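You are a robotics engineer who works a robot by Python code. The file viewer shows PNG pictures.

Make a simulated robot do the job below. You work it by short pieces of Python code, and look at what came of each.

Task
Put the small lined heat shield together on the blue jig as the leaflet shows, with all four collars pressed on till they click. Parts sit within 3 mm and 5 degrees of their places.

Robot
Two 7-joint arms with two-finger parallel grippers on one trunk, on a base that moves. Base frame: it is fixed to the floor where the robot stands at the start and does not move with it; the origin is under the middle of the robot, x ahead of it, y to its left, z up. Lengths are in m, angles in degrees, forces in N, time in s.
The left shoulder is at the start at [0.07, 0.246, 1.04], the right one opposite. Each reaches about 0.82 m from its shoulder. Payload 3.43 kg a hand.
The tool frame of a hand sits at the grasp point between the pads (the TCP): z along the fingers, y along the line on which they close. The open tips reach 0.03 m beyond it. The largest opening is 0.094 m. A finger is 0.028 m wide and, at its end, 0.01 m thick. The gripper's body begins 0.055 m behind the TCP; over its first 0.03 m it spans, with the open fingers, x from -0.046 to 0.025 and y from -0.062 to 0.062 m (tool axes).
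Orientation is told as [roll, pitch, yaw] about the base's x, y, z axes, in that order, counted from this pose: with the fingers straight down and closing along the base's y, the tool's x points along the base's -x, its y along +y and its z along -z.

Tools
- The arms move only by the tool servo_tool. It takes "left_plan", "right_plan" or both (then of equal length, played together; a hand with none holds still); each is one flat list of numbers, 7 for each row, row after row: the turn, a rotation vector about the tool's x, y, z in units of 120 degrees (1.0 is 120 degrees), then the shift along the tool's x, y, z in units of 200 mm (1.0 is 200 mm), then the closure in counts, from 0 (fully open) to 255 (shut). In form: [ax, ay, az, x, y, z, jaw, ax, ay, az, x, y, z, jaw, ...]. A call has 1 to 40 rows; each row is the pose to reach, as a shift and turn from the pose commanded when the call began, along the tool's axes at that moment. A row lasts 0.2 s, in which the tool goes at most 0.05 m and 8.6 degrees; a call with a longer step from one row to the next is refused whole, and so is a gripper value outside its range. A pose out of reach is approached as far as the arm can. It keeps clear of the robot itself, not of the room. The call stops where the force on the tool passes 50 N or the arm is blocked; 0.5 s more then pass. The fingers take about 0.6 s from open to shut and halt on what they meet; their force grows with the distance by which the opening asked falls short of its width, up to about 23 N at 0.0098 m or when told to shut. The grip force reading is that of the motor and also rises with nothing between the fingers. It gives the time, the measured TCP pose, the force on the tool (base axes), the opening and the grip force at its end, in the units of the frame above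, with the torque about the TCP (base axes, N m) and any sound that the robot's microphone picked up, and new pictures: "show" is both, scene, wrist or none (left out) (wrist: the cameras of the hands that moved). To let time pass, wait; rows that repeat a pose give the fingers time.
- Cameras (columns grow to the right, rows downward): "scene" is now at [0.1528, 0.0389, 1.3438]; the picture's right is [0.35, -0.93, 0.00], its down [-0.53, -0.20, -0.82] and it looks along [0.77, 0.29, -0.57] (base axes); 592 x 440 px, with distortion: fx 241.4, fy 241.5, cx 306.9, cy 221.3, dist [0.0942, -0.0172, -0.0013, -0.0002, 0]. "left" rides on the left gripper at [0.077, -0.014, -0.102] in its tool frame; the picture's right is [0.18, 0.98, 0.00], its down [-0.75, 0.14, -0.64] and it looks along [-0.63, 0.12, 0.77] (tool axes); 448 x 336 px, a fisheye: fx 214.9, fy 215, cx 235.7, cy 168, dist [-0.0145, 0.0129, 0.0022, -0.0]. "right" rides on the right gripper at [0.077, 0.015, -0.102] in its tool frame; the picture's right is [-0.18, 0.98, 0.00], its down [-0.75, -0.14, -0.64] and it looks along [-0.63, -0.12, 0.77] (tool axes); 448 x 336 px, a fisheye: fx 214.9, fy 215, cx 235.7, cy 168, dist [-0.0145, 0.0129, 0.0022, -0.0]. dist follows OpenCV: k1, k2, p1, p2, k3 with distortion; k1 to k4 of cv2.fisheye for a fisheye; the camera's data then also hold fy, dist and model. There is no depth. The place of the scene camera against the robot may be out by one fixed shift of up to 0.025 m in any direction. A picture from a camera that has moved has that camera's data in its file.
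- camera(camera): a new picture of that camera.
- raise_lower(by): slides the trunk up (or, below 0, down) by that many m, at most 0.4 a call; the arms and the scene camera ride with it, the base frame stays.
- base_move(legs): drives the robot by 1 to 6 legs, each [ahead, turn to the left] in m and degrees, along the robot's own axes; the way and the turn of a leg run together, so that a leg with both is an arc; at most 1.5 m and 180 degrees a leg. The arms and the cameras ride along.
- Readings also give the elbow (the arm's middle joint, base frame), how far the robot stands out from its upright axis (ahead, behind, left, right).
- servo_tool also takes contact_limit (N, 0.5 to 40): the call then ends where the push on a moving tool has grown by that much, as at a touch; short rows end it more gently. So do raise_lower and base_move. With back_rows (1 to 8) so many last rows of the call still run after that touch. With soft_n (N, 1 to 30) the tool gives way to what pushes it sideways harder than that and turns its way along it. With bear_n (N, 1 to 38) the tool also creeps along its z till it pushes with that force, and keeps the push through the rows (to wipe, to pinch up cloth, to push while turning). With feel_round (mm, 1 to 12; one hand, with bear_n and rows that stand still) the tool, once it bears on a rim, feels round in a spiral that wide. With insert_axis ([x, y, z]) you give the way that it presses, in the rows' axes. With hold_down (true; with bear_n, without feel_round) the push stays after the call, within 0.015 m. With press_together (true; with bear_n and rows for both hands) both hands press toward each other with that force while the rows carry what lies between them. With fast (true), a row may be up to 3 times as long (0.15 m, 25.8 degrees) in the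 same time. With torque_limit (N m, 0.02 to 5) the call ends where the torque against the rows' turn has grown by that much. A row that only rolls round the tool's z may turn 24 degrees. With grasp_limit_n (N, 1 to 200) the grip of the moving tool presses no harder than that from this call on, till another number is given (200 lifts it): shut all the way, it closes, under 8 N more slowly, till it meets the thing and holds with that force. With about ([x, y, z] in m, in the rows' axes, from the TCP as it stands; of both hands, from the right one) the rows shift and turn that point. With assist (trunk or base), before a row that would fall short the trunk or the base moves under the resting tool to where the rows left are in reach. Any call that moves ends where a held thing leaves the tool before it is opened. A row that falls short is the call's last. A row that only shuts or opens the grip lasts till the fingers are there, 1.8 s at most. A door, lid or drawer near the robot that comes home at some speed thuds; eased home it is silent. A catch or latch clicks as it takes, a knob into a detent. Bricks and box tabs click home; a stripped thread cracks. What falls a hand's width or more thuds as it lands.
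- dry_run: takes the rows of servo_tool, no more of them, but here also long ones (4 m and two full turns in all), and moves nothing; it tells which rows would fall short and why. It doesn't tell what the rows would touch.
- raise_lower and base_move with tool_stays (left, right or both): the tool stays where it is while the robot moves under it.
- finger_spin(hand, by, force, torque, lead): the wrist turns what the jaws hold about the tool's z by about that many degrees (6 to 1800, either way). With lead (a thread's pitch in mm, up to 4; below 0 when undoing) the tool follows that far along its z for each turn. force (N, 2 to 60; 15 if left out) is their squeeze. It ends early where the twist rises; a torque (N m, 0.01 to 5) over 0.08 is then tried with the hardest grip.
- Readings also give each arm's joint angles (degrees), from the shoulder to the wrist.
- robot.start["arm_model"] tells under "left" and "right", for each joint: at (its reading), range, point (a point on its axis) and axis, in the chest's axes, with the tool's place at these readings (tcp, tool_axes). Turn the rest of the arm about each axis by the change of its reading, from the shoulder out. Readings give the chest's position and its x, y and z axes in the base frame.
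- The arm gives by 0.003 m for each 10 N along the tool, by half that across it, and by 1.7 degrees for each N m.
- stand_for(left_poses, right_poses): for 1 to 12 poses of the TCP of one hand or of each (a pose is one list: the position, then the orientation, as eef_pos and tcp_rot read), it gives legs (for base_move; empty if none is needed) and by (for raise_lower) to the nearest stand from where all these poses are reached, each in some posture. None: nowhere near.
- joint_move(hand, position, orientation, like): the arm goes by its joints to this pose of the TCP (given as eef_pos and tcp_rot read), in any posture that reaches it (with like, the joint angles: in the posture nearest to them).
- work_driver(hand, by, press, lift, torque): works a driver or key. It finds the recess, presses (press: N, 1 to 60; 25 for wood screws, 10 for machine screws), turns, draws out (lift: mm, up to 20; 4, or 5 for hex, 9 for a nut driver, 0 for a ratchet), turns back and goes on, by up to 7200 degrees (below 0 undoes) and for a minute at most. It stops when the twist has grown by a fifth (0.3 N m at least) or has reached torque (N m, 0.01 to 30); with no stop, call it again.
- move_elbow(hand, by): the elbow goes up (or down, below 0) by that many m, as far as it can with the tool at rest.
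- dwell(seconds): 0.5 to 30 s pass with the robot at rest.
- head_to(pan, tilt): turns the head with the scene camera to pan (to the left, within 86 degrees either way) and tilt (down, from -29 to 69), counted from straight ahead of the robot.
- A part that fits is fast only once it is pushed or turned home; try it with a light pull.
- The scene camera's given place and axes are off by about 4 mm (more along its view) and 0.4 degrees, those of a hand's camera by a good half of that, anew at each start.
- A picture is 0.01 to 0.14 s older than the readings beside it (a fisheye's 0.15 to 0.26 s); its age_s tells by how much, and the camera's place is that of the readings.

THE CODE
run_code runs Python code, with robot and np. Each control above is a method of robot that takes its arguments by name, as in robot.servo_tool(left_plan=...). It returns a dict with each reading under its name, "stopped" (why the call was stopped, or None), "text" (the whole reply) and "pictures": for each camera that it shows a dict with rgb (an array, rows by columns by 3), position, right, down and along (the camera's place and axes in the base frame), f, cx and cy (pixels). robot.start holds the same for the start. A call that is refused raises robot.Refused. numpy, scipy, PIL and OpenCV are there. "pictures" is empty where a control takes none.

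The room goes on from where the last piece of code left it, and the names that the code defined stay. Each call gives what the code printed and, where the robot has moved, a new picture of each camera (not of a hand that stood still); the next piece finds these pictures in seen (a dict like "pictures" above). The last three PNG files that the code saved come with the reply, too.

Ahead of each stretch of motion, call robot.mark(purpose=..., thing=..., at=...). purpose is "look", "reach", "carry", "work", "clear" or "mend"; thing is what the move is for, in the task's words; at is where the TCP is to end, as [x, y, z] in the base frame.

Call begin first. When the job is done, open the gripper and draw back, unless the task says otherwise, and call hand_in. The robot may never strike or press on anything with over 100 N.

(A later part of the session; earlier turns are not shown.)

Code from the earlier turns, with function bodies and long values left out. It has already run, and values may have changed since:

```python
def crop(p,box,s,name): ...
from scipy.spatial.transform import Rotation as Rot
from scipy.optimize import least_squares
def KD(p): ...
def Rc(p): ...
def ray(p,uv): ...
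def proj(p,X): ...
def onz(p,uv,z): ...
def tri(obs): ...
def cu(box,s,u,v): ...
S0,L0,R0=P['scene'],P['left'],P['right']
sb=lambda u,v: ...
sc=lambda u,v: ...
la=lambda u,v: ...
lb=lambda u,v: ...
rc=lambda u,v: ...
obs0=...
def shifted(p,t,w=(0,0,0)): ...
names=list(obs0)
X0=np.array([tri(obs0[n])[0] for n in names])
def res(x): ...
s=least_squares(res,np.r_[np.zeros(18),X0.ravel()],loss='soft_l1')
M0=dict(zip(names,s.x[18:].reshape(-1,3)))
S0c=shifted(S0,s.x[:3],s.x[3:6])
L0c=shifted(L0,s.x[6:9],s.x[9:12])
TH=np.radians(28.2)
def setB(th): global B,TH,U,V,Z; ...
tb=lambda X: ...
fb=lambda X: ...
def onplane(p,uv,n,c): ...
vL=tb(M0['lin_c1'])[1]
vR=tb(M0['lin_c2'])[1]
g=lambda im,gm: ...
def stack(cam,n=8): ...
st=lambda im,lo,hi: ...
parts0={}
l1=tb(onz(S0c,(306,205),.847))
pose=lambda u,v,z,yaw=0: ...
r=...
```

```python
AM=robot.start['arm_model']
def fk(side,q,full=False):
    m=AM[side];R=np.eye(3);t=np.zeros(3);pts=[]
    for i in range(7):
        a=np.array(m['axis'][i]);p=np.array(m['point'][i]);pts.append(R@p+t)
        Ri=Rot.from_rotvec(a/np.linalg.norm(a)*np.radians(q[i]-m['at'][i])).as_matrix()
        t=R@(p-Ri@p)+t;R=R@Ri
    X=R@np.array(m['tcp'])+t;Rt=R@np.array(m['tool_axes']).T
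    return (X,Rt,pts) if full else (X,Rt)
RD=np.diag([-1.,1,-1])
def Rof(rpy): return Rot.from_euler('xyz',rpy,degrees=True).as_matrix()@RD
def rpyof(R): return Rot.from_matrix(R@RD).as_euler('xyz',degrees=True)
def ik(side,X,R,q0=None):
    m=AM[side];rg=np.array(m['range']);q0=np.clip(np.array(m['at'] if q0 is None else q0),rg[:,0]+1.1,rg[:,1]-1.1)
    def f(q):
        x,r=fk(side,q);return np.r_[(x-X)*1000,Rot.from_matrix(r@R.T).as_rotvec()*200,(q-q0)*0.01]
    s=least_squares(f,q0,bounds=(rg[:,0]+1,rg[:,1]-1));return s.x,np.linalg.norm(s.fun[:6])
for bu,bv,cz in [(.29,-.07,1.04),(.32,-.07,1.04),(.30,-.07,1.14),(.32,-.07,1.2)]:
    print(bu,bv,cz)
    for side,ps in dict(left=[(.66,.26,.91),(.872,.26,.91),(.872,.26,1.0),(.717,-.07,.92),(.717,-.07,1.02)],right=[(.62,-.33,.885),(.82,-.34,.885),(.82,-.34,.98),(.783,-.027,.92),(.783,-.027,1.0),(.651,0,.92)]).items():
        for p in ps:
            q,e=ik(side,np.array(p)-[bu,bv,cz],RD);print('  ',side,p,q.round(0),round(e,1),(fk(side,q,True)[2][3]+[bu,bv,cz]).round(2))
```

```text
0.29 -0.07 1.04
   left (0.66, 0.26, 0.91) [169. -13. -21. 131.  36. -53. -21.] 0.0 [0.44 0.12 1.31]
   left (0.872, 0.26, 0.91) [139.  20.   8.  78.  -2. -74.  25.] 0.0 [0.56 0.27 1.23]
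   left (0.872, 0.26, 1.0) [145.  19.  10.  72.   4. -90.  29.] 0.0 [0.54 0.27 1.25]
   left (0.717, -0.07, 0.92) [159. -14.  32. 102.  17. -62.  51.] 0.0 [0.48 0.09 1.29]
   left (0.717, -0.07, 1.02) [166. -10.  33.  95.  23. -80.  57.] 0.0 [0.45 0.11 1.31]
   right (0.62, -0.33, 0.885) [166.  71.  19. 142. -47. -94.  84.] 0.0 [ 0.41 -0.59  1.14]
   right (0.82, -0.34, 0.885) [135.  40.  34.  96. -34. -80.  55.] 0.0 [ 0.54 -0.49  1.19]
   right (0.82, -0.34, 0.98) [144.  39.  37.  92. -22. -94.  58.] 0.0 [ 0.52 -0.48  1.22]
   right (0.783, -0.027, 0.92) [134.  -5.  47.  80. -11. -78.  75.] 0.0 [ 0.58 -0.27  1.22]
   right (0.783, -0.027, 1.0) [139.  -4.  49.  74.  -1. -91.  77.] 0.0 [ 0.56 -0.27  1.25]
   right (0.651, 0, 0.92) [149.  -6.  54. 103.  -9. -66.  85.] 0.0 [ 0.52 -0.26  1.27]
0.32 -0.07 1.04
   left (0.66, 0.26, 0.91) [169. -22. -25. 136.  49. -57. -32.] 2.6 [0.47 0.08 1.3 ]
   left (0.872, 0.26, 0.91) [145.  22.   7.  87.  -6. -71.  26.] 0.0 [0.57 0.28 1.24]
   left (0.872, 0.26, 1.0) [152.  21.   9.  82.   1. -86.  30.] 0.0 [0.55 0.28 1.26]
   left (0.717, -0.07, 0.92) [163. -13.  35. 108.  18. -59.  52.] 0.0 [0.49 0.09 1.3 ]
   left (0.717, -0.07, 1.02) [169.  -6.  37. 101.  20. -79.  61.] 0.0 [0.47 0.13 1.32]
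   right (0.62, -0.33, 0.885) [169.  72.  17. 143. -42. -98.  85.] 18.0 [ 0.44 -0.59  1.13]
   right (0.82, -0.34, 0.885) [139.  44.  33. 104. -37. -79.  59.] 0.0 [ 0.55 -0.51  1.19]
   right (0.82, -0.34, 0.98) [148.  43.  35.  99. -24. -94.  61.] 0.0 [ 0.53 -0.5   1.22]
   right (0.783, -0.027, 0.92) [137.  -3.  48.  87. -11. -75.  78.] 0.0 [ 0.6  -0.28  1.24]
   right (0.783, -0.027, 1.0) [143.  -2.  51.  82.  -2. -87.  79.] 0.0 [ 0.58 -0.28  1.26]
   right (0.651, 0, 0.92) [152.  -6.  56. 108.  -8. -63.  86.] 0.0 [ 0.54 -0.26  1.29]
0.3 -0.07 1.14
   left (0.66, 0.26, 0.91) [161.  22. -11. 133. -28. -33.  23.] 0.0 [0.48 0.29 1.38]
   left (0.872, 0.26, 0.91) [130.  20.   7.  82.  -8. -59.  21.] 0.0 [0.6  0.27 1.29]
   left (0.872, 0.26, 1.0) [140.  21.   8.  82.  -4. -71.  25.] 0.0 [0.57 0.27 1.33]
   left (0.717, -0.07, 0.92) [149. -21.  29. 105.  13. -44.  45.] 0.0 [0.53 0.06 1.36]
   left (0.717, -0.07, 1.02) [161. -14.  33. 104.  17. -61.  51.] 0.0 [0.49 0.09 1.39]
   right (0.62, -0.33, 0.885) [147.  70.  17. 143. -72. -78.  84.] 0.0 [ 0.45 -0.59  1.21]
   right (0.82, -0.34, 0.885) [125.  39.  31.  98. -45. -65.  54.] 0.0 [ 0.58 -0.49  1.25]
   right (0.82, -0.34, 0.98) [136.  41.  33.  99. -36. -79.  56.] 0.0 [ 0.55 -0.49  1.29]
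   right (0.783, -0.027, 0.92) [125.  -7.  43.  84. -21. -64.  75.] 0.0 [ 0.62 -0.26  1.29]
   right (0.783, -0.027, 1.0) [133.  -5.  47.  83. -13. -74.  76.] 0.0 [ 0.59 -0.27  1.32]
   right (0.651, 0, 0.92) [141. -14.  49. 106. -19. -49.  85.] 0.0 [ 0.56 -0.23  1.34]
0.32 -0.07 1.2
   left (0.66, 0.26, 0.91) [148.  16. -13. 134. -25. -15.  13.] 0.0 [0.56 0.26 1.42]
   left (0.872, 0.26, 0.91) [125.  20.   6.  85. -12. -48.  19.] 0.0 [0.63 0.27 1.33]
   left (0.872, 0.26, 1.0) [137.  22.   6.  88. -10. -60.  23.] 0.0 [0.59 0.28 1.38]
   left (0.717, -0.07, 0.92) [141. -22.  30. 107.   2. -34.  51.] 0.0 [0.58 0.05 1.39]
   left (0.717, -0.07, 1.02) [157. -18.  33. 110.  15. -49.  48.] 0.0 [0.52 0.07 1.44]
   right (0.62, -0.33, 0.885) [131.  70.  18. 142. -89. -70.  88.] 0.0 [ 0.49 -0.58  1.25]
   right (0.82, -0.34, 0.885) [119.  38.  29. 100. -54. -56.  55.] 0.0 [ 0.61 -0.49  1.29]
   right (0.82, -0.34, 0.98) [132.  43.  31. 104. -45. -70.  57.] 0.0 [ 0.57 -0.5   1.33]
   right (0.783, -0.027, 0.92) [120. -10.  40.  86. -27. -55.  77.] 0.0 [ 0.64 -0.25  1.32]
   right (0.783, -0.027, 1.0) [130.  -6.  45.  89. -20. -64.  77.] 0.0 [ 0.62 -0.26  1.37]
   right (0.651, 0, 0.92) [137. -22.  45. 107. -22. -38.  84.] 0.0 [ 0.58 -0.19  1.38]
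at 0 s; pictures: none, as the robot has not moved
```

```python
robot.mark(purpose='reach',thing='jig bench',at=[float(x) for x in fb([0.27+0.389,-0.068-0.17,1.119])])
r=robot.base_move(legs=[[0.277,27.9]]);print(r['text']);S1=r['pictures']['scene']
robot.mark(purpose='look',thing='blue jig and leaflet',at=[float(x) for x in r['right_eef_pos']])
r=robot.head_to(pan=-10,tilt=48);print(r['text']);S2=r['pictures']['scene'];last=r
L1=stack('left');R1=stack('right');S2=stack('scene');print(L1['sd'],R1['sd'],S2['sd'])
crop(S2,(0,0,592,440),2.5,'a.png');crop(L1,(0,0,448,336),3,'b.png');crop(R1,(0,0,448,336),3,'c.png')
```

```text
time_s: 2.4
left_eef_pos: [0.6035, 0.5294, 1.1526]
left_tcp_rot: [0.0, 0.0, 28.6]
left_wrist_force: [0.4, 0.4, 1.1]
left_wrist_torque: [0.01, 0.03, -0.02]
left_opening: 0.094
left_gripper_force: 0.1
left_joint angles: [162.1, 11.7, 14.7, 72.9, 21.4, -112.5, 47.2]
left_elbow: [0.2871, 0.4209, 1.3024]
right_eef_pos: [0.6911, 0.1037, 1.1171]
right_tcp_rot: [0.1, 0.0, 28.6]
right_wrist_force: [-0.6, 0.3, 0.4]
right_wrist_torque: [-0.03, 0.02, -0.01]
right_opening: 0.0943
right_gripper_force: 0.0
right_joint angles: [169.7, 34.1, 42.4, 106.4, 3.4, -109.3, 79.1]
right_elbow: [0.5764, -0.2122, 1.2815]
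trunk travel left (down, up): [-0.62, 0.22]
robot x, y, heading: [0.271, 0.0676, 28.3]
stands out: [0.576, 0.272, 0.362, 0.47]
chest position: [0.2674, 0.0695, 1.0412]
chest axes: [[0.8787, 0.4773, -0.0013], [-0.4773, 0.8787, -0.0004], [0.001, 0.001, 1.0]]
head pan, tilt: [20.8, 34.8]
time_s: 3.7
left_eef_pos: [0.6013, 0.5293, 1.1532]
left_tcp_rot: [0.0, 0.0, 28.6]
left_wrist_force: [-0.2, 0.1, 0.5]
left_wrist_torque: [0.01, -0.01, -0.03]
left_opening: 0.094
left_gripper_force: 0.1
left_joint angles: [162.2, 11.7, 14.7, 73.0, 21.4, -112.5, 47.1]
left_elbow: [0.2843, 0.4166, 1.3019]
right_eef_pos: [0.6907, 0.1037, 1.1182]
right_tcp_rot: [0.1, -0.1, 28.6]
right_wrist_force: [0.1, -0.3, -0.2]
right_wrist_torque: [0.0, 0.0, -0.01]
right_opening: 0.0943
right_gripper_force: 0.0
right_joint angles: [169.7, 34.0, 42.4, 106.4, 3.4, -109.3, 79.1]
right_elbow: [0.5764, -0.2122, 1.2815]
trunk travel left (down, up): [-0.62, 0.22]
robot x, y, heading: [0.2709, 0.0675, 28.3]
stands out: [0.574, 0.272, 0.361, 0.47]
chest position: [0.2675, 0.068, 1.0389]
chest axes: [[0.8785, 0.4778, -0.0001], [-0.4778, 0.8785, 0.0], [0.0001, 0.0, 1.0]]
head pan, tilt: [-10.0, 48.1]
3.4486748638286486 5.3719896678273455 0.690941348937031
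at 4 s; pictures: scene, right, left, a.png, b.png, c.png
```

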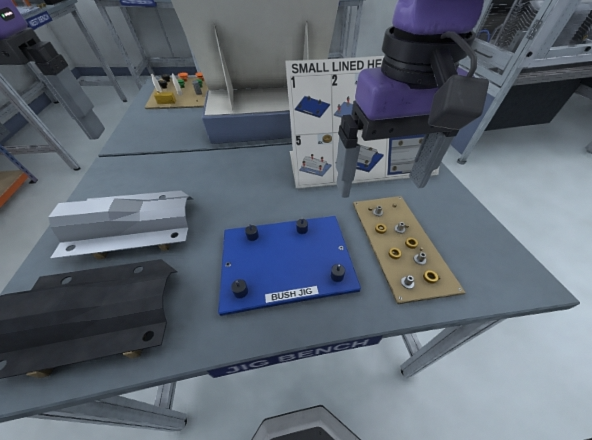

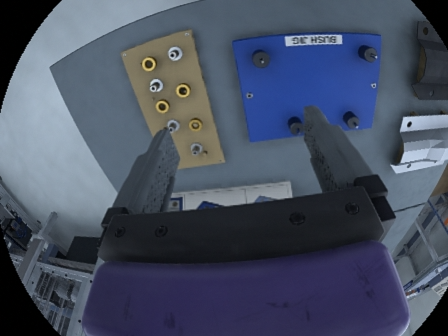

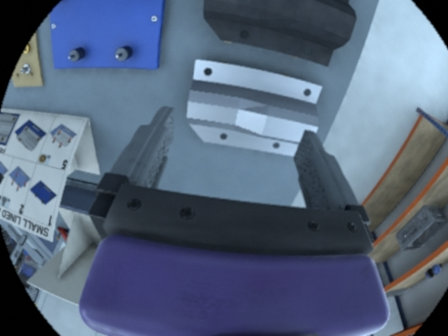

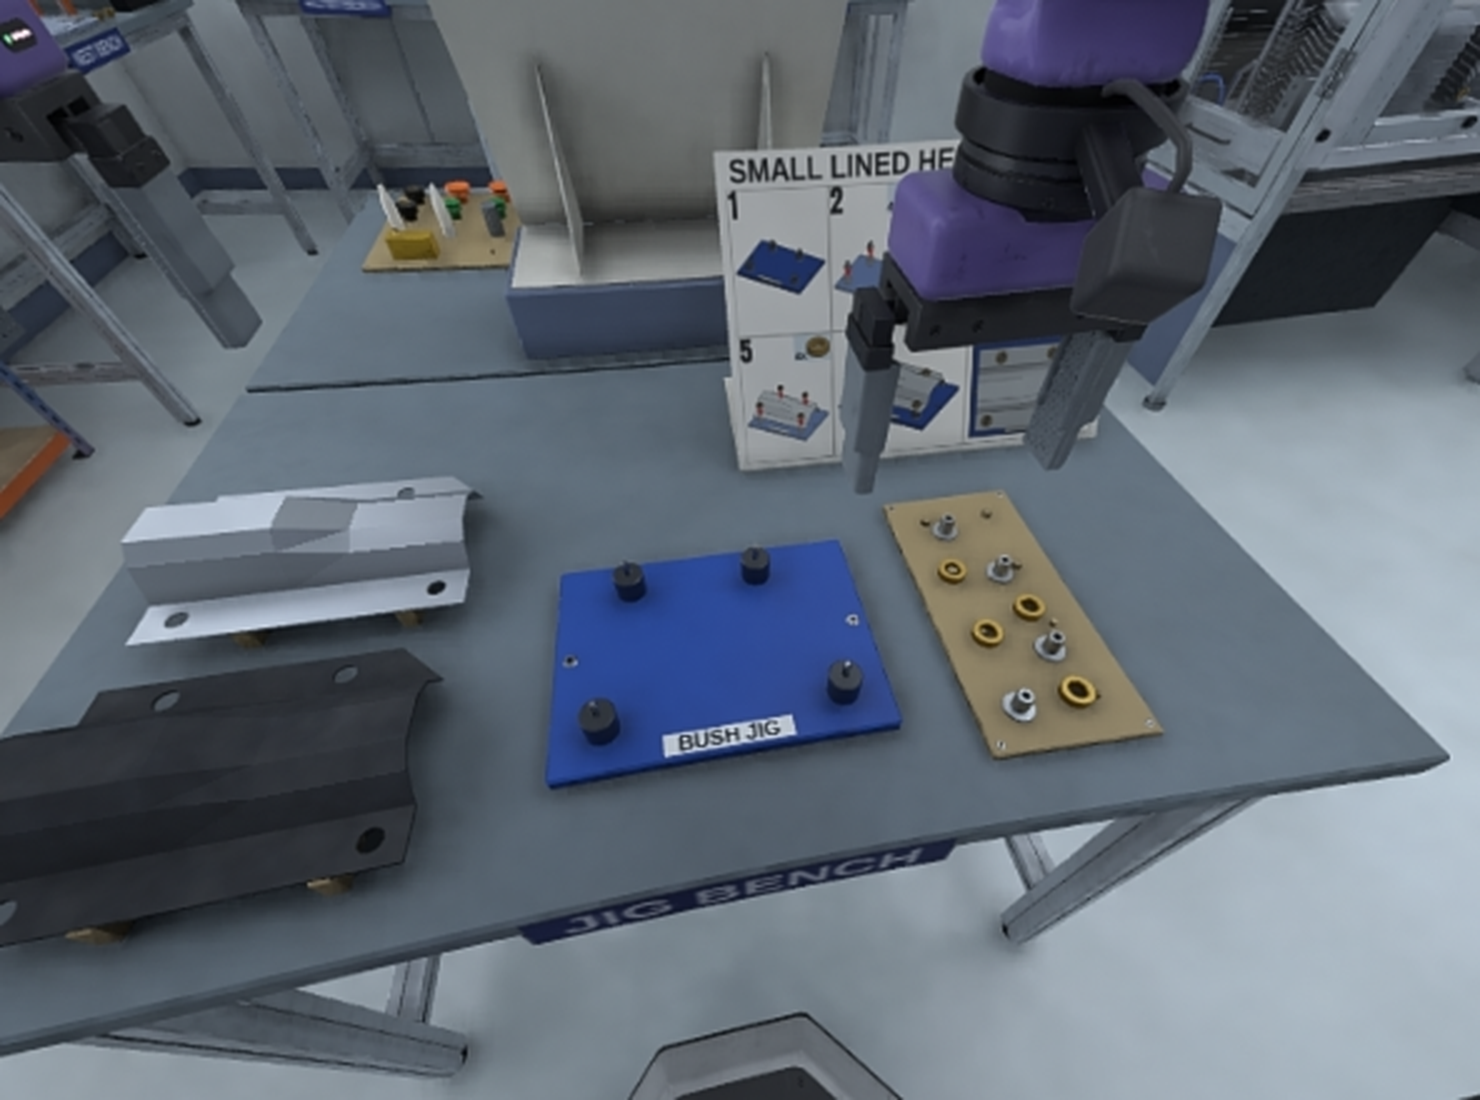

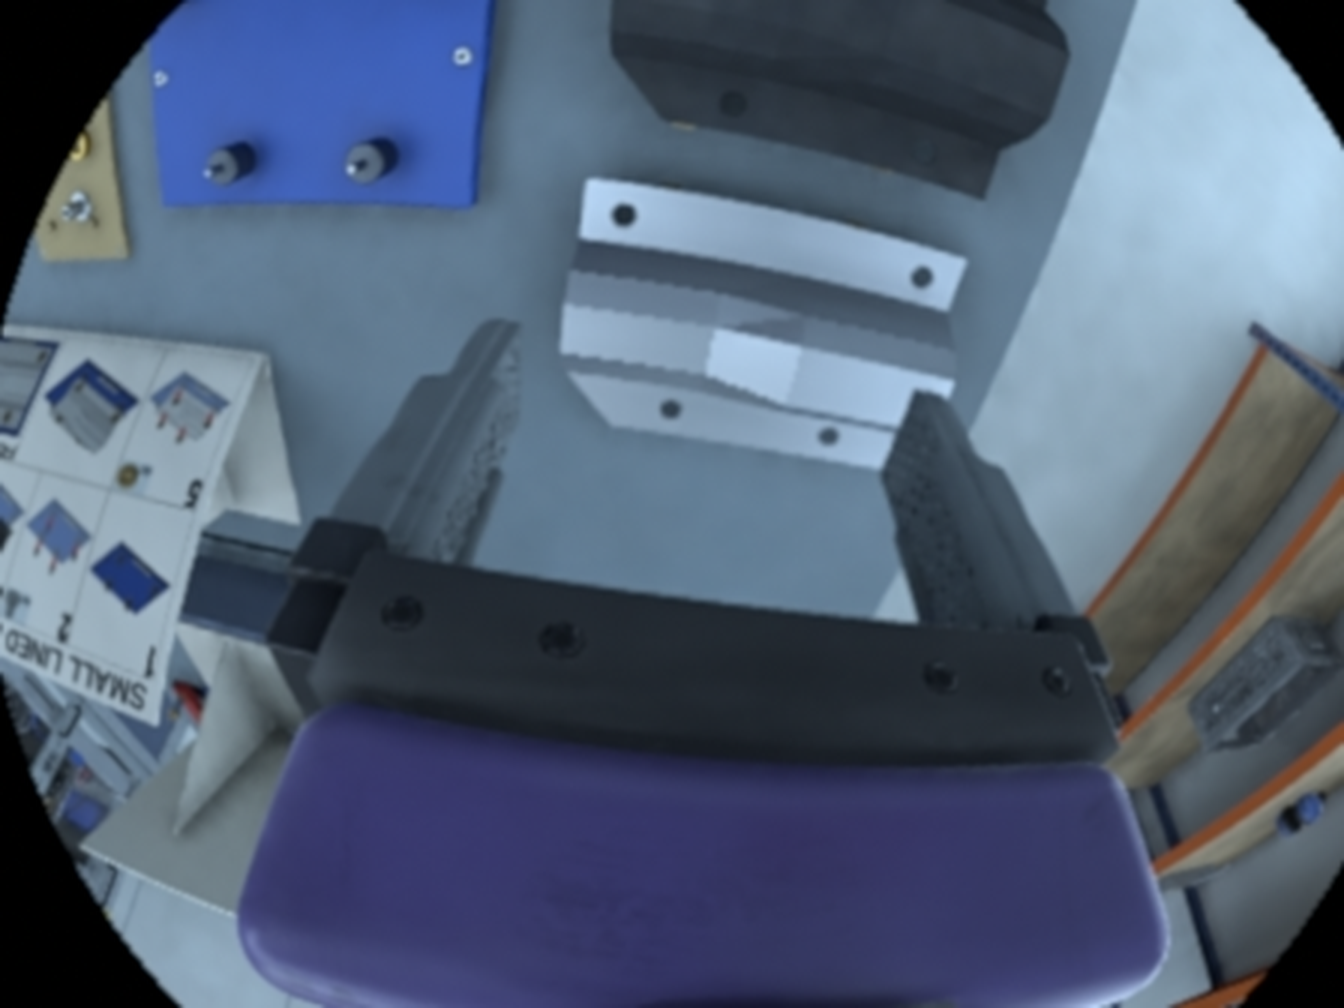

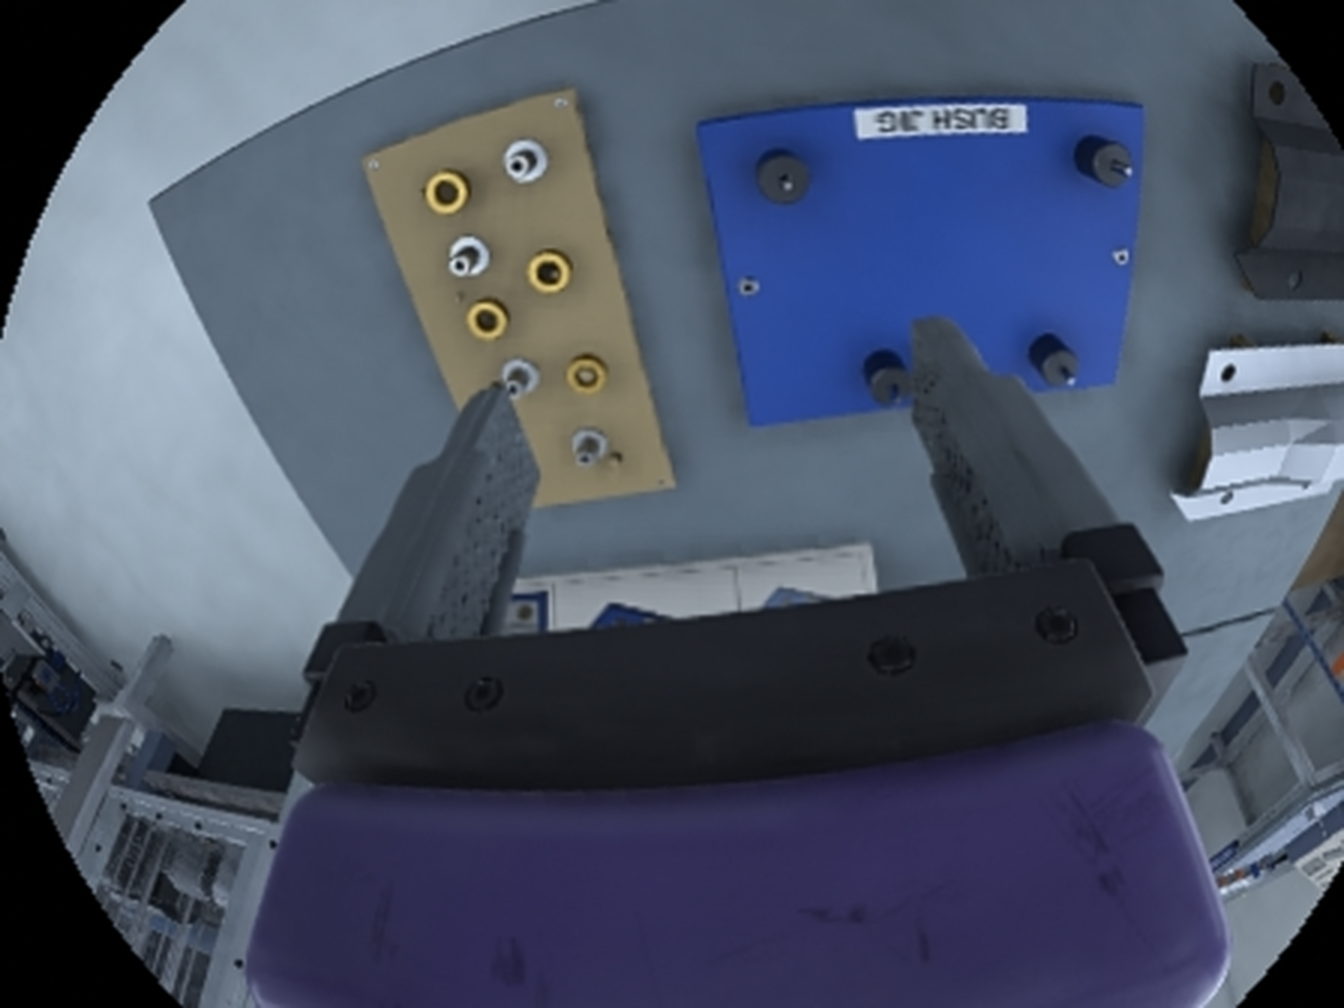

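```python
R1=stack('right',16)
crop(R1,(115,20,235,175),8,'a.png');crop(S2,(345,190,475,310),10,'b.png');crop(R1,(225,20,390,150),8,'c.png')
print(robot.camera(camera='right')['text'][:200])
```

```text
taken
at 4 s; pictures: a.png, b.png, c.png
```

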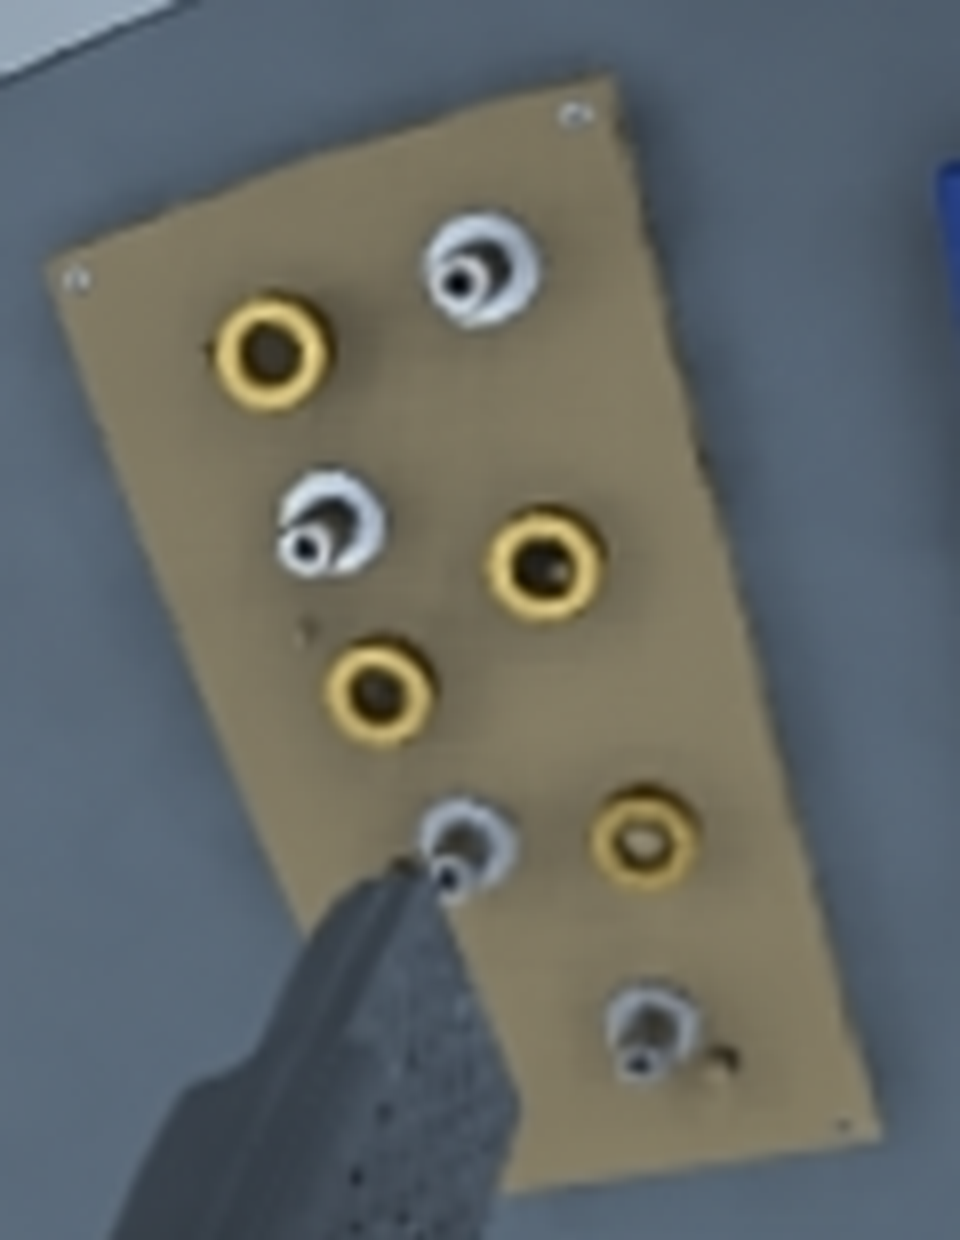

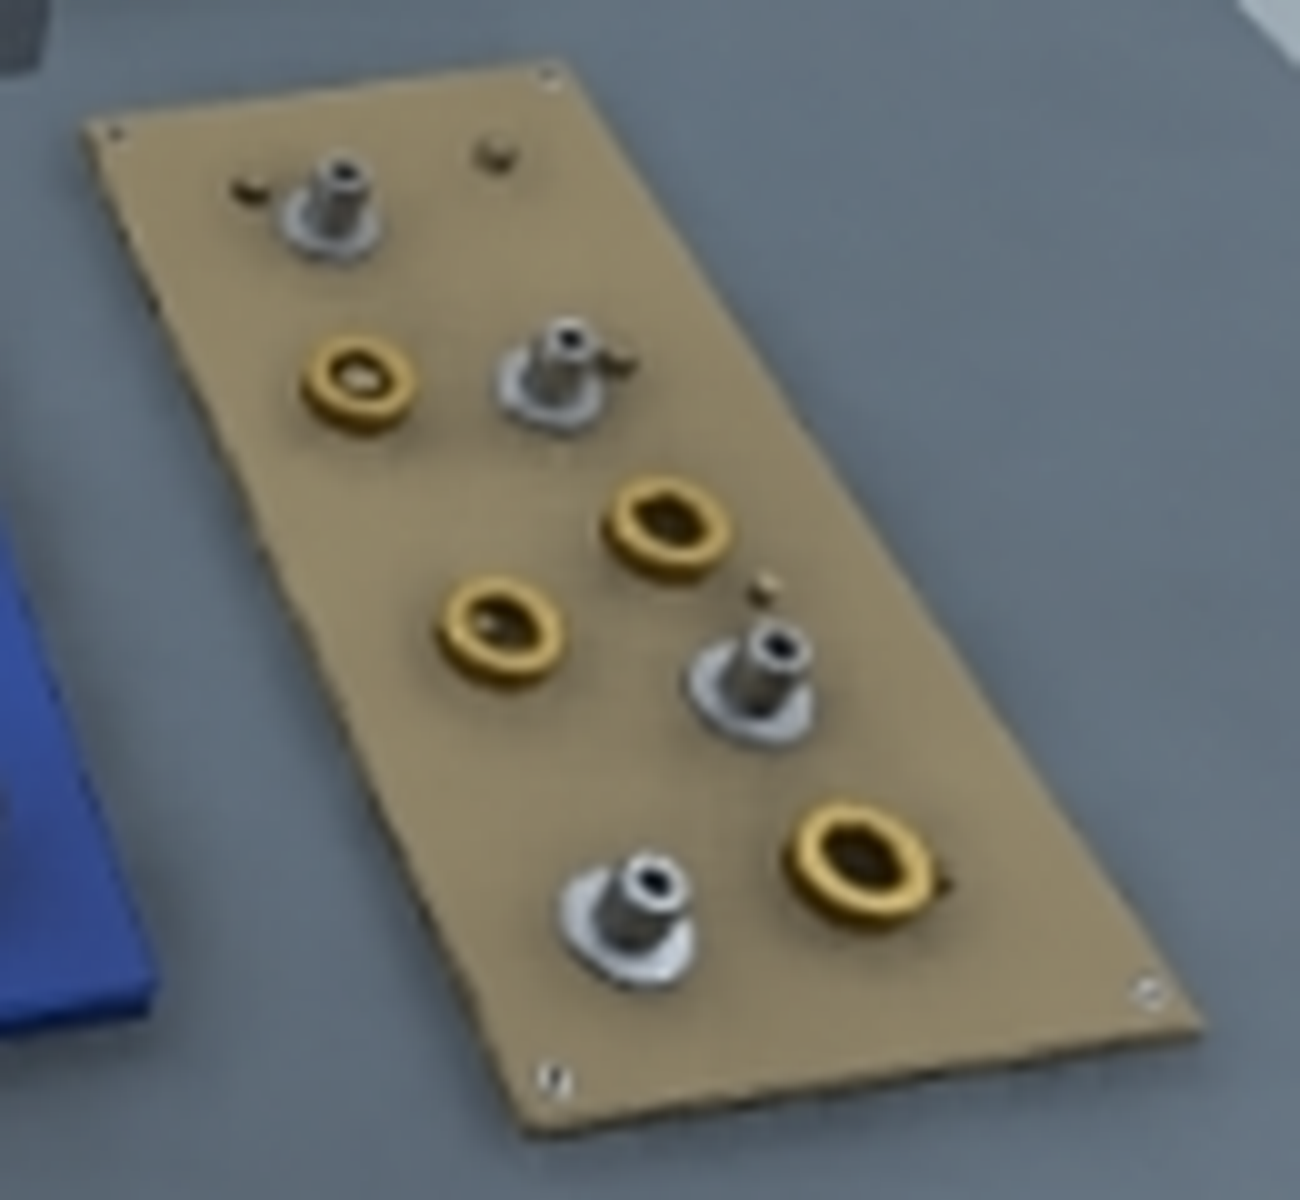

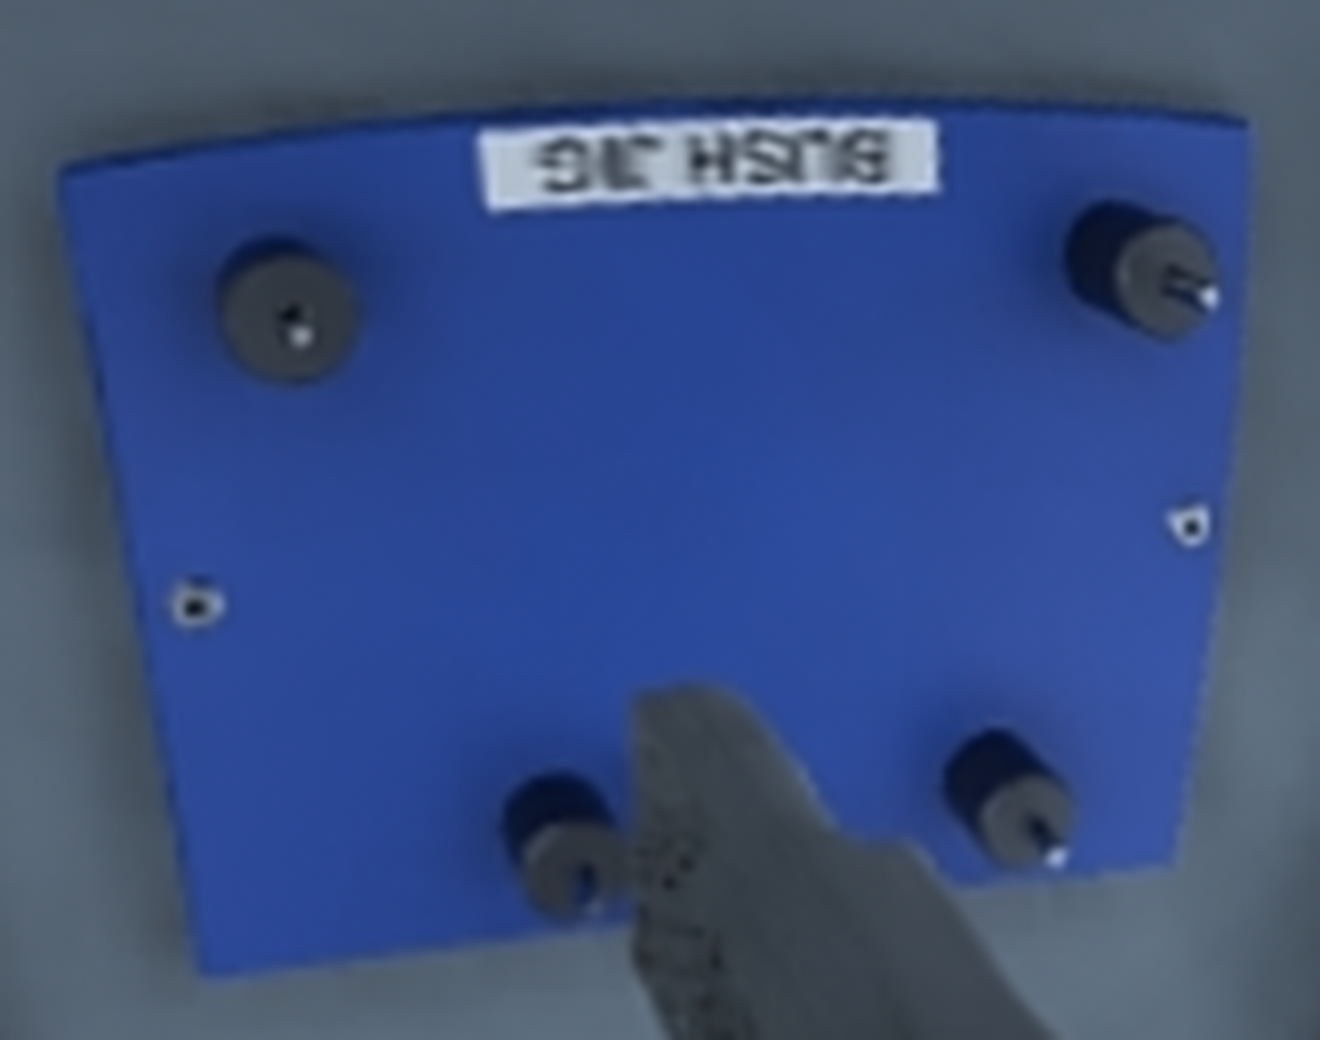

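```python
ra=lambda u,v:(R1,cu((115,20),8,u,v)); rj=lambda u,v:(R1,cu((225,20),8,u,v)); s2c=lambda u,v:(S2,cu((345,190),10,u,v))
s2f=lambda u,v:(S2,cu((0,0),2.5,u,v)); l1f=lambda u,v:(L1,cu((0,0),3,u,v)); r1f=lambda u,v:(R1,cu((0,0),3,u,v))
for p,c,k in [(S0,'scene',0),(L0,'left',0),(R0,'right',0),(S1,'scene',1),(S2,'scene',1),(L1,'left',1),(R1,'right',1)]: p['cam']=c;p['stand']=k
obs={k:list(v) for k,v in obs0.items()}
add={'FLc':[rj(1250,128),s2f(546,779)],'BLc':[rj(1173,862),s2f(560,575),l1f(475,206)],'BRc':[rj(202,978),s2f(838,541),l1f(163,207)],'FRc':[rj(60,178),s2f(902,720)],
'pFL':[rj(1208,296)],'pBL':[rj(1056,855),l1f(351,167)],'pBR':[rj(594,906),l1f(208,172)],'pFR':[rj(301,335),sb(674,305)],
'scrL':[rj(1190,525),s2f(569,661),l1f(462,56)],'scrR':[rj(196,605),s2f(853,620),l1f(160,78)],
'lab1':[rj(936,119),s2f(665,757)],'lab2':[rj(479,131),s2f(797,735)],'lab3':[rj(488,212),s2f(792,715)],'lab4':[rj(939,191),s2f(663,736)],
'cardFL':[ra(612,74),s2c(524,1124)],'cardFR':[ra(45,262),s2c(1206,1026)],'cardBL':[ra(882,1140),s2c(82,122),l1f(128,258)],
'cs1':[ra(575,114),s2c(554,1080)],'cs2':[ra(77,279),s2c(1149,993)],
's1':[ra(459,283),s2c(655,882)],'s2':[ra(306,548),s2c(782,647)],'s3':[ra(448,879),s2c(570,339)],'s4':[ra(639,1062),s2c(345,173)],
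's1f':[ra(482,269),s2c(629,922)],'s2f':[ra(332,523),s2c(751,692)],'s3f':[ra(468,847),s2c(551,384)],'s4f':[ra(652,1028),s2c(331,218)],
'c1':[ra(270,355),s2c(862,858)],'c2':[ra(544,567),s2c(503,625)],'c3':[ra(380,694),s2c(669,521)],'c4':[ra(644,841),s2c(360,376)],
'shFL':[l1f(921,276),s2f(176,620)],'shFR':[l1f(624,215),s2f(436,588),r1f(1228,372)],'shBR':[l1f(670,409),s2f(406,493),r1f(1227,497)],
'sh_c1':[l1f(967,260),s2f(126,644)],'sh_c2':[l1f(587,177),s2f(466,601),r1f(1210,350)],
'linBR':[l1f(733,103),s2f(345,674),r1f(1295,279)],'linFR':[s2f(370,840),r1f(1277,92)],'linBL':[l1f(925,152),s2f(166,700),lb(628,507)],'lin_c2':[s2f(405,862),r1f(1254,64)],'lin_c3':[s2f(444,680),r1f(1235,254)]}
for k,v in add.items(): obs[k]=obs.get(k,[])+v
CAL={'scene':np.zeros(6),'left':np.zeros(6),'right':np.zeros(6),'sshift':np.zeros(3),'b0':np.zeros(3)}
def cal(p,C=None):
    C=C or CAL;c=C[p['cam']];R=Rc(p);pos=p['position']+R@c[:3];R=R@Rot.from_rotvec(c[3:6]).as_matrix()
    if p['cam']=='scene': pos=pos+Rot.from_euler('z',28.5*p['stand'],degrees=True).apply(C['sshift'])
    if p['stand']==0:
        Rz=Rot.from_rotvec([0,0,C['b0'][2]]).as_matrix();pos=Rz@pos+[C['b0'][0],C['b0'][1],0];R=Rz@R
    q=dict(p);q['position']=pos;q['right'],q['down'],q['along']=R.T;return q
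groups=[['FLc','BLc','BRc','FRc','lab1','lab2','lab3','lab4'],['pFL','pBL','pBR','pFR'],['cardFL','cardFR','cardBL'],['s1','s2','s3','s4'],['s1f','s2f','s3f','s4f'],['c1','c2','c3','c4'],['linFL','linFR','linBR','linBL','lin_c1','lin_c2','lin_c3','lin_c4'],['shFL','shFR','shBR','sh_c1','sh_c2']]
def bundle():
    names=list(obs);X0=np.array([tri([(cal(p),uv) for p,uv in obs[n]])[0] for n in names])
    pics={}
    for i,n in enumerate(names):
        for p,uv in obs[n]: e=pics.setdefault(id(p),[p,[],[]]);e[1].append(i);e[2].append(uv)
    un=lambda x:{'scene':x[:6],'left':x[6:12],'right':x[12:18],'sshift':x[18:21],'b0':x[21:24]}
    def res(x):
        C=un(x);X=x[24:].reshape(-1,3);r=[]
        for p,ii,uv in pics.values(): r.append(((proj(cal(p,C),X[ii])-np.array(uv))/0.3).ravel())
        r+=[x[:3]/.003,x[3:6]/np.radians(.3),x[6:9]/.0015,x[9:12]/np.radians(.2),x[12:15]/.0015,x[15:18]/np.radians(.2),x[18:21]/.015,x[21:24]/.002]
        for g in groups:
            z=X[[names.index(k) for k in g],2];r.append((z-z.mean())/.0004)
        return np.concatenate(r)
    s=least_squares(res,np.r_[np.zeros(24),X0.ravel()],loss='soft_l1',x_scale=.001)
    sd=np.sqrt(np.diag(np.linalg.inv(s.jac.T@s.jac)))
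    print('rms',np.sqrt(np.mean(s.fun**2)),'sd',sd[:24]*1000)
    return un(s.x),dict(zip(names,s.x[24:].reshape(-1,3)))
CAL,M=bundle()
print(CAL)
for n in M: print(n,tb(M[n]))
```

```text
rms 0.8133248962590798 sd [2.2315 3.1001 3.2637 2.2331 2.524  2.1002 1.3456 1.8282 2.3603 2.4311 2.1544 2.312  1.5878 1.6761 2.3753 2.7379 2.0297 2.2296 2.2674 2.5506 4.8264 1.3585
 1.4305 1.072 ]
{'scene': array([ 0.002 , -0.0014,  0.0119, -0.0045,  0.0081,  0.0019]), 'left': array([-0.0005,  0.0014, -0.0021, -0.002 , -0.002 ,  0.0033]), 'right': array([ 0.0007, -0.0011,  0.0021, -0.0045,  0.001 , -0.0037]), 'sshift': array([ 0.0005, -0.0041, -0.0094]), 'b0': array([ 0.0007, -0.0011,  0.0008])}
FLc [0.6201 0.0339 0.8618]
BLc [0.8156 0.0354 0.8617]
BRc [ 0.8158 -0.2332  0.8615]
pFL [ 0.6515 -0.0046  0.902 ]
pBL [ 0.7833 -0.0295  0.9021]
pBR [ 0.7839 -0.1443  0.902 ]
cardFL [ 0.5847 -0.294   0.8539]
cardFR [ 0.5844 -0.4292  0.8537]
linFL [0.5969 0.3256 0.8753]
linFR [0.597  0.1359 0.8753]
linBR [0.7286 0.1857 0.8753]
shFL [0.8067 0.3257 0.8753]
shFR [0.8067 0.1357 0.8751]
scrL [0.718  0.0226 0.8626]
scrR [ 0.7176 -0.2212  0.8631]
lab1 [ 0.622  -0.0493  0.8619]
lab2 [ 0.6213 -0.1499  0.862 ]
lab3 [ 0.6384 -0.1498  0.862 ]
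lab4 [ 0.6383 -0.049   0.8621]
lin_c1 [0.5798 0.3481 0.8751]
lin_c2 [0.5798 0.1126 0.875 ]
lin_c3 [0.7101 0.1138 0.8752]
lin_c4 [0.7461 0.1497 0.8753]
sh_c1 [0.7876 0.351  0.8751]
sh_c2 [0.7866 0.1096 0.8751]
FRc [ 0.6201 -0.2335  0.8618]
pFR [ 0.6519 -0.1943  0.902 ]
cardBL [ 0.8634 -0.2947  0.854 ]
cs1 [ 0.5913 -0.3025  0.8563]
cs2 [ 0.5912 -0.4216  0.8556]
s1 [ 0.6182 -0.3294  0.8757]
s2 [ 0.6647 -0.3796  0.8757]
s3 [ 0.7517 -0.3744  0.8757]
s4 [ 0.8121 -0.344   0.8757]
s1f [ 0.6183 -0.3293  0.8594]
s2f [ 0.6646 -0.379   0.8593]
s3f [ 0.7521 -0.3742  0.8593]
s4f [ 0.813  -0.3438  0.8593]
c1 [ 0.6225 -0.3784  0.8639]
c2 [ 0.6861 -0.3327  0.8639]
c3 [ 0.7066 -0.3799  0.8639]
c4 [ 0.7579 -0.3291  0.8639]
shBR [0.9381 0.1851 0.8752]
linBL [0.7291 0.3009 0.8753]
at 4 s; pictures: none, as the robot has not moved
```

```python
setB(np.radians(28.2))
def cur(side): return np.array(last[side+'_eef_pos']),Rof(last[side+'_tcp_rot'])
JAW={'left':0.,'right':0.}
jc=lambda w:float(np.clip(255*(1-w/0.094),0,255))
def RB(yaw=0,roll=0,pitch=0): return B@Rot.from_euler('xyz',[roll,pitch,0],degrees=True).as_matrix()@Rot.from_euler('z',yaw,degrees=True).as_matrix()@RD
def mkrows(side,wps,R=None,w=None,step=0.04,rstep=7.,n=None,jspan=(0,.8),rspan=(0,1),rnd=0.03,hold=0):
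    """wps in the bench frame; rounded corners, eased speed"""
    X0,Rz=cur(side);pts=[X0]+[fb(p) for p in wps];path=[pts[0]]
    for i in range(1,len(pts)-1):
        a,b,c=pts[i-1:i+2];la_,lc=np.linalg.norm(a-b),np.linalg.norm(c-b)
        p0=b+(a-b)/max(la_,1e-9)*min(rnd,la_/2);p2=b+(c-b)/max(lc,1e-9)*min(rnd,lc/2)
        for t in np.linspace(0,1,12): path.append((1-t)**2*p0+2*t*(1-t)*b+t*t*p2)
    path.append(pts[-1]);path=np.array(path);s=np.r_[0,np.cumsum(np.linalg.norm(np.diff(path,axis=0),axis=1))]
    rv=np.zeros(3) if R is None else Rot.from_matrix(Rz.T@R).as_rotvec()
    if n is None: n=int(max(2,np.ceil(1.34*s[-1]/step),np.ceil(1.34*np.degrees(np.linalg.norm(rv))/rstep/(rspan[1]-rspan[0]))))
    tt=np.linspace(0,1,401);v=np.minimum(1,np.minimum(tt,1-tt)/.25);e=np.cumsum(v);e=(e-e[0])/(e[-1]-e[0])
    j0=JAW[side];j1=j0 if w is None else jc(w);rows=[]
    for k in range(1,n+1):
        f=np.interp(k/n,tt,e);X=np.array([np.interp(f*s[-1],s,path[:,i]) for i in range(3)])
        fj=np.clip((f-jspan[0])/(jspan[1]-jspan[0]),0,1);fr=np.clip((f-rspan[0])/(rspan[1]-rspan[0]),0,1)
        rows.append(np.r_[np.degrees(rv)*fr/120,Rz.T@(X-X0)/.2,j0+(j1-j0)*fj])
    rows+=[rows[-1]]*hold
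    return np.array(rows)
def rep(side,r=None):
    r=r or last;R=B.T@Rof(r[side+'_tcp_rot'])
    print(side,'t',r['time_s'],'pos',tb(r[side+'_eef_pos']),'rpy',rpyof(R).round(1),'F',tb(r[side+'_wrist_force']).round(1),'T',tb(r[side+'_wrist_torque']).round(2),'open',r[side+'_opening'],'grip',r[side+'_gripper_force'],'stop',r['stopped'])
    known=('time_s','left_','right_','trunk','robot x','stands','chest','head')
    for l in r['text'].split('\n'):
        if not l.startswith(known) or 'mean' in l: print('   >',l)
def play(side,rows,**k):
    global last
    last=robot.servo_tool(**{side+'_plan':[float(x) for x in np.array(rows).ravel()]},**k);JAW[side]=float(np.array(rows)[-1][6]);rep(side);return last
def go(side,wps,opts={},**k): return play(side,mkrows(side,wps,**k),**opts)
def mark(p,t,at): robot.mark(purpose=p,thing=t,at=[float(x) for x in fb(at)])
def shot(cam,n=10):
    for i in range(3): robot.camera(camera=cam)
    p=stack(cam,n);p['cam']=cam;p['stand']=1
    if cam!='scene': p['tcp']=cur(cam)
    return p
tgt=[.6182,-.3294,.935]
rows=mkrows('right',[[.6182,-.3294,.98],tgt],R=RB(),w=.04)
print(robot.dry_run(right_plan=[float(x) for x in rows.ravel()])['text'])
mark('reach','sleeve',tgt);play('right',rows);print(last['right_joint angles'],last['chest position'])
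R2=shot('right');crop(R2,(130,0,350,200),6,'a.png')
```

```text
every row is in reach
right t 5.7 pos [ 0.6159 -0.3307  0.9344] rpy [0.  0.2 0.1] F [ 0.3 -0.1  1.3] T [-0.01 -0.   -0.01] open 0.0404 grip 0.1 stop None
   > right joints allow a turn about the tool's z of: [90.0, -270.0]
[147.9, 76.8, 47.4, 136.3, -34.8, -112.2, 92.2] [0.2675, 0.0679, 1.0393]
at 6 s; pictures: scene, right, a.png
```

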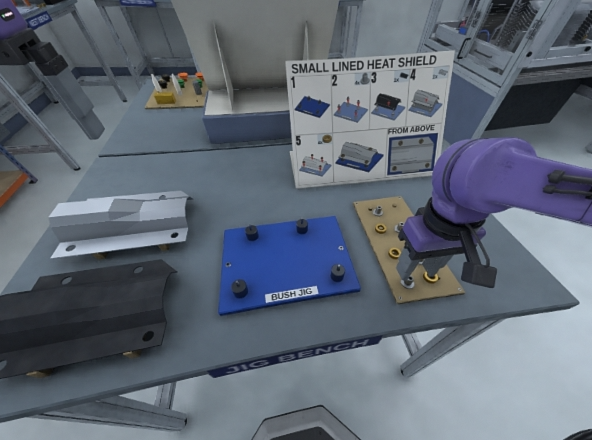

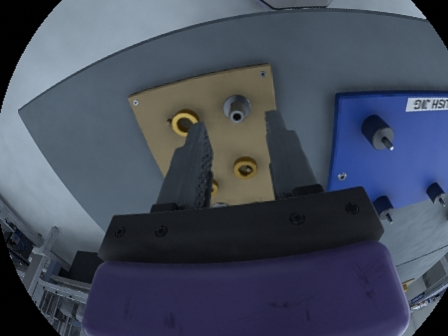

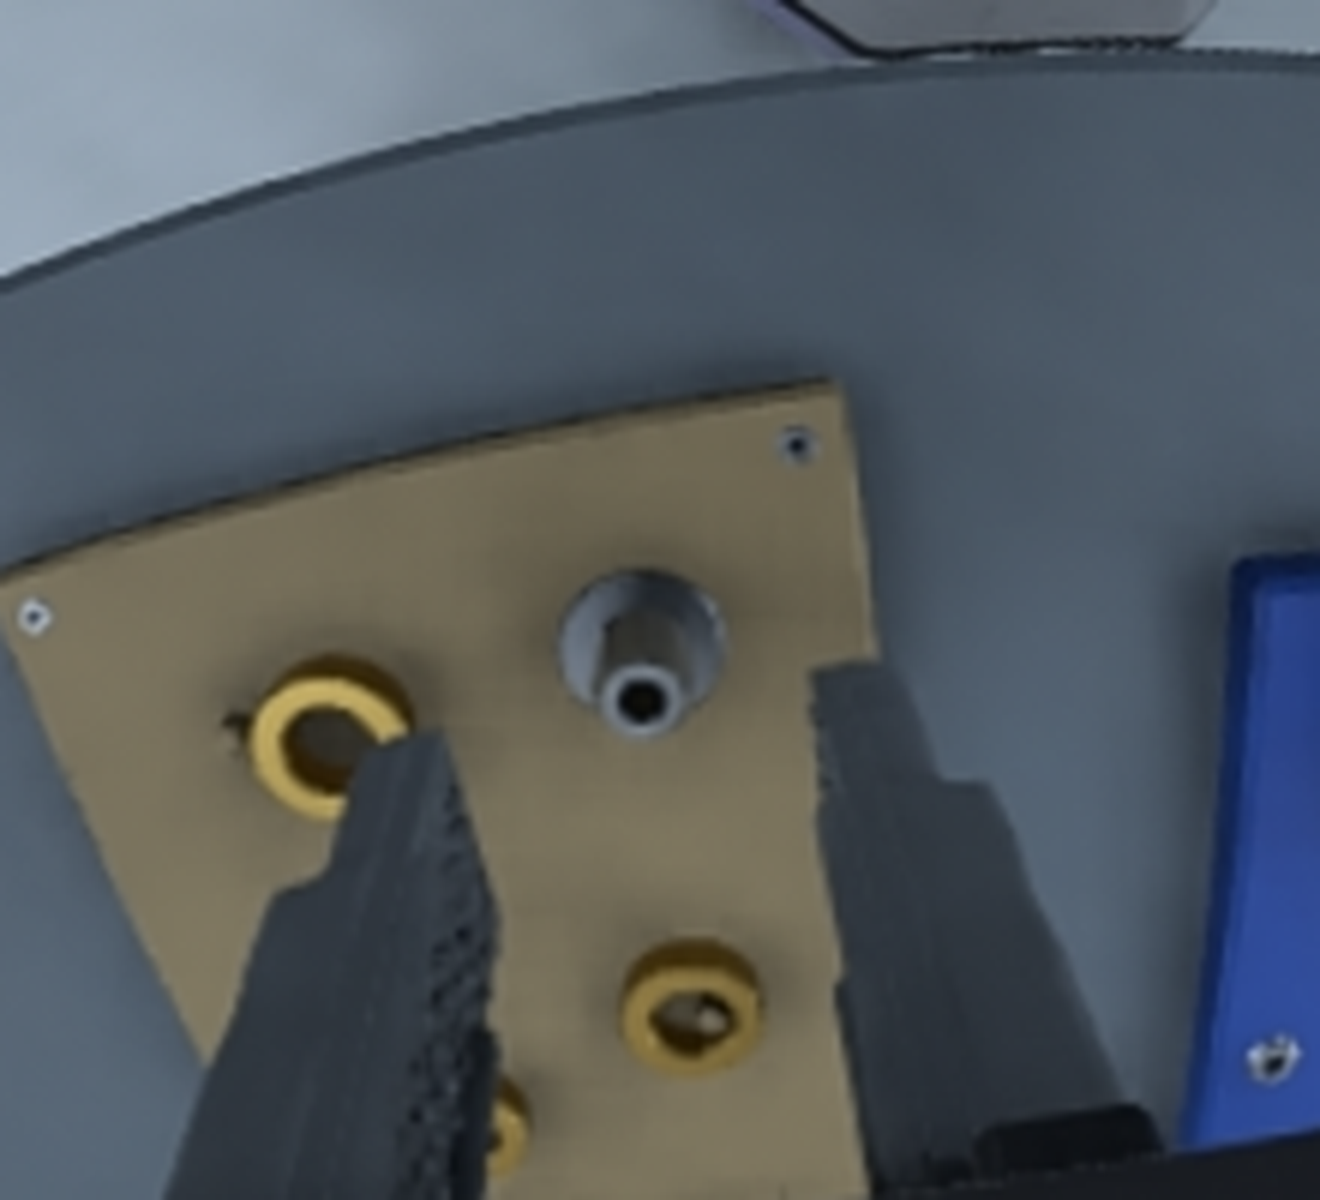

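```python
S3=shot('scene');crop(S3,(283,48,455,192),8,'a.png')
crop(R2,(160,60,290,190),10,'b.png');crop(st(R2['rgb'],0,170),(325,85,448,230),9,'c.png')
print(Rc(R2).T@R2['tcp'][1],R2['tcp'][1].T@(R2['position']-R2['tcp'][0]))
```

```text
[[-0.1871  0.9823 -0.0008]
 [-0.7531 -0.1439 -0.6419]
 [-0.6307 -0.1195  0.7668]] [ 0.0757  0.0162 -0.1006]
at 6 s; pictures: a.png, b.png, c.png
```

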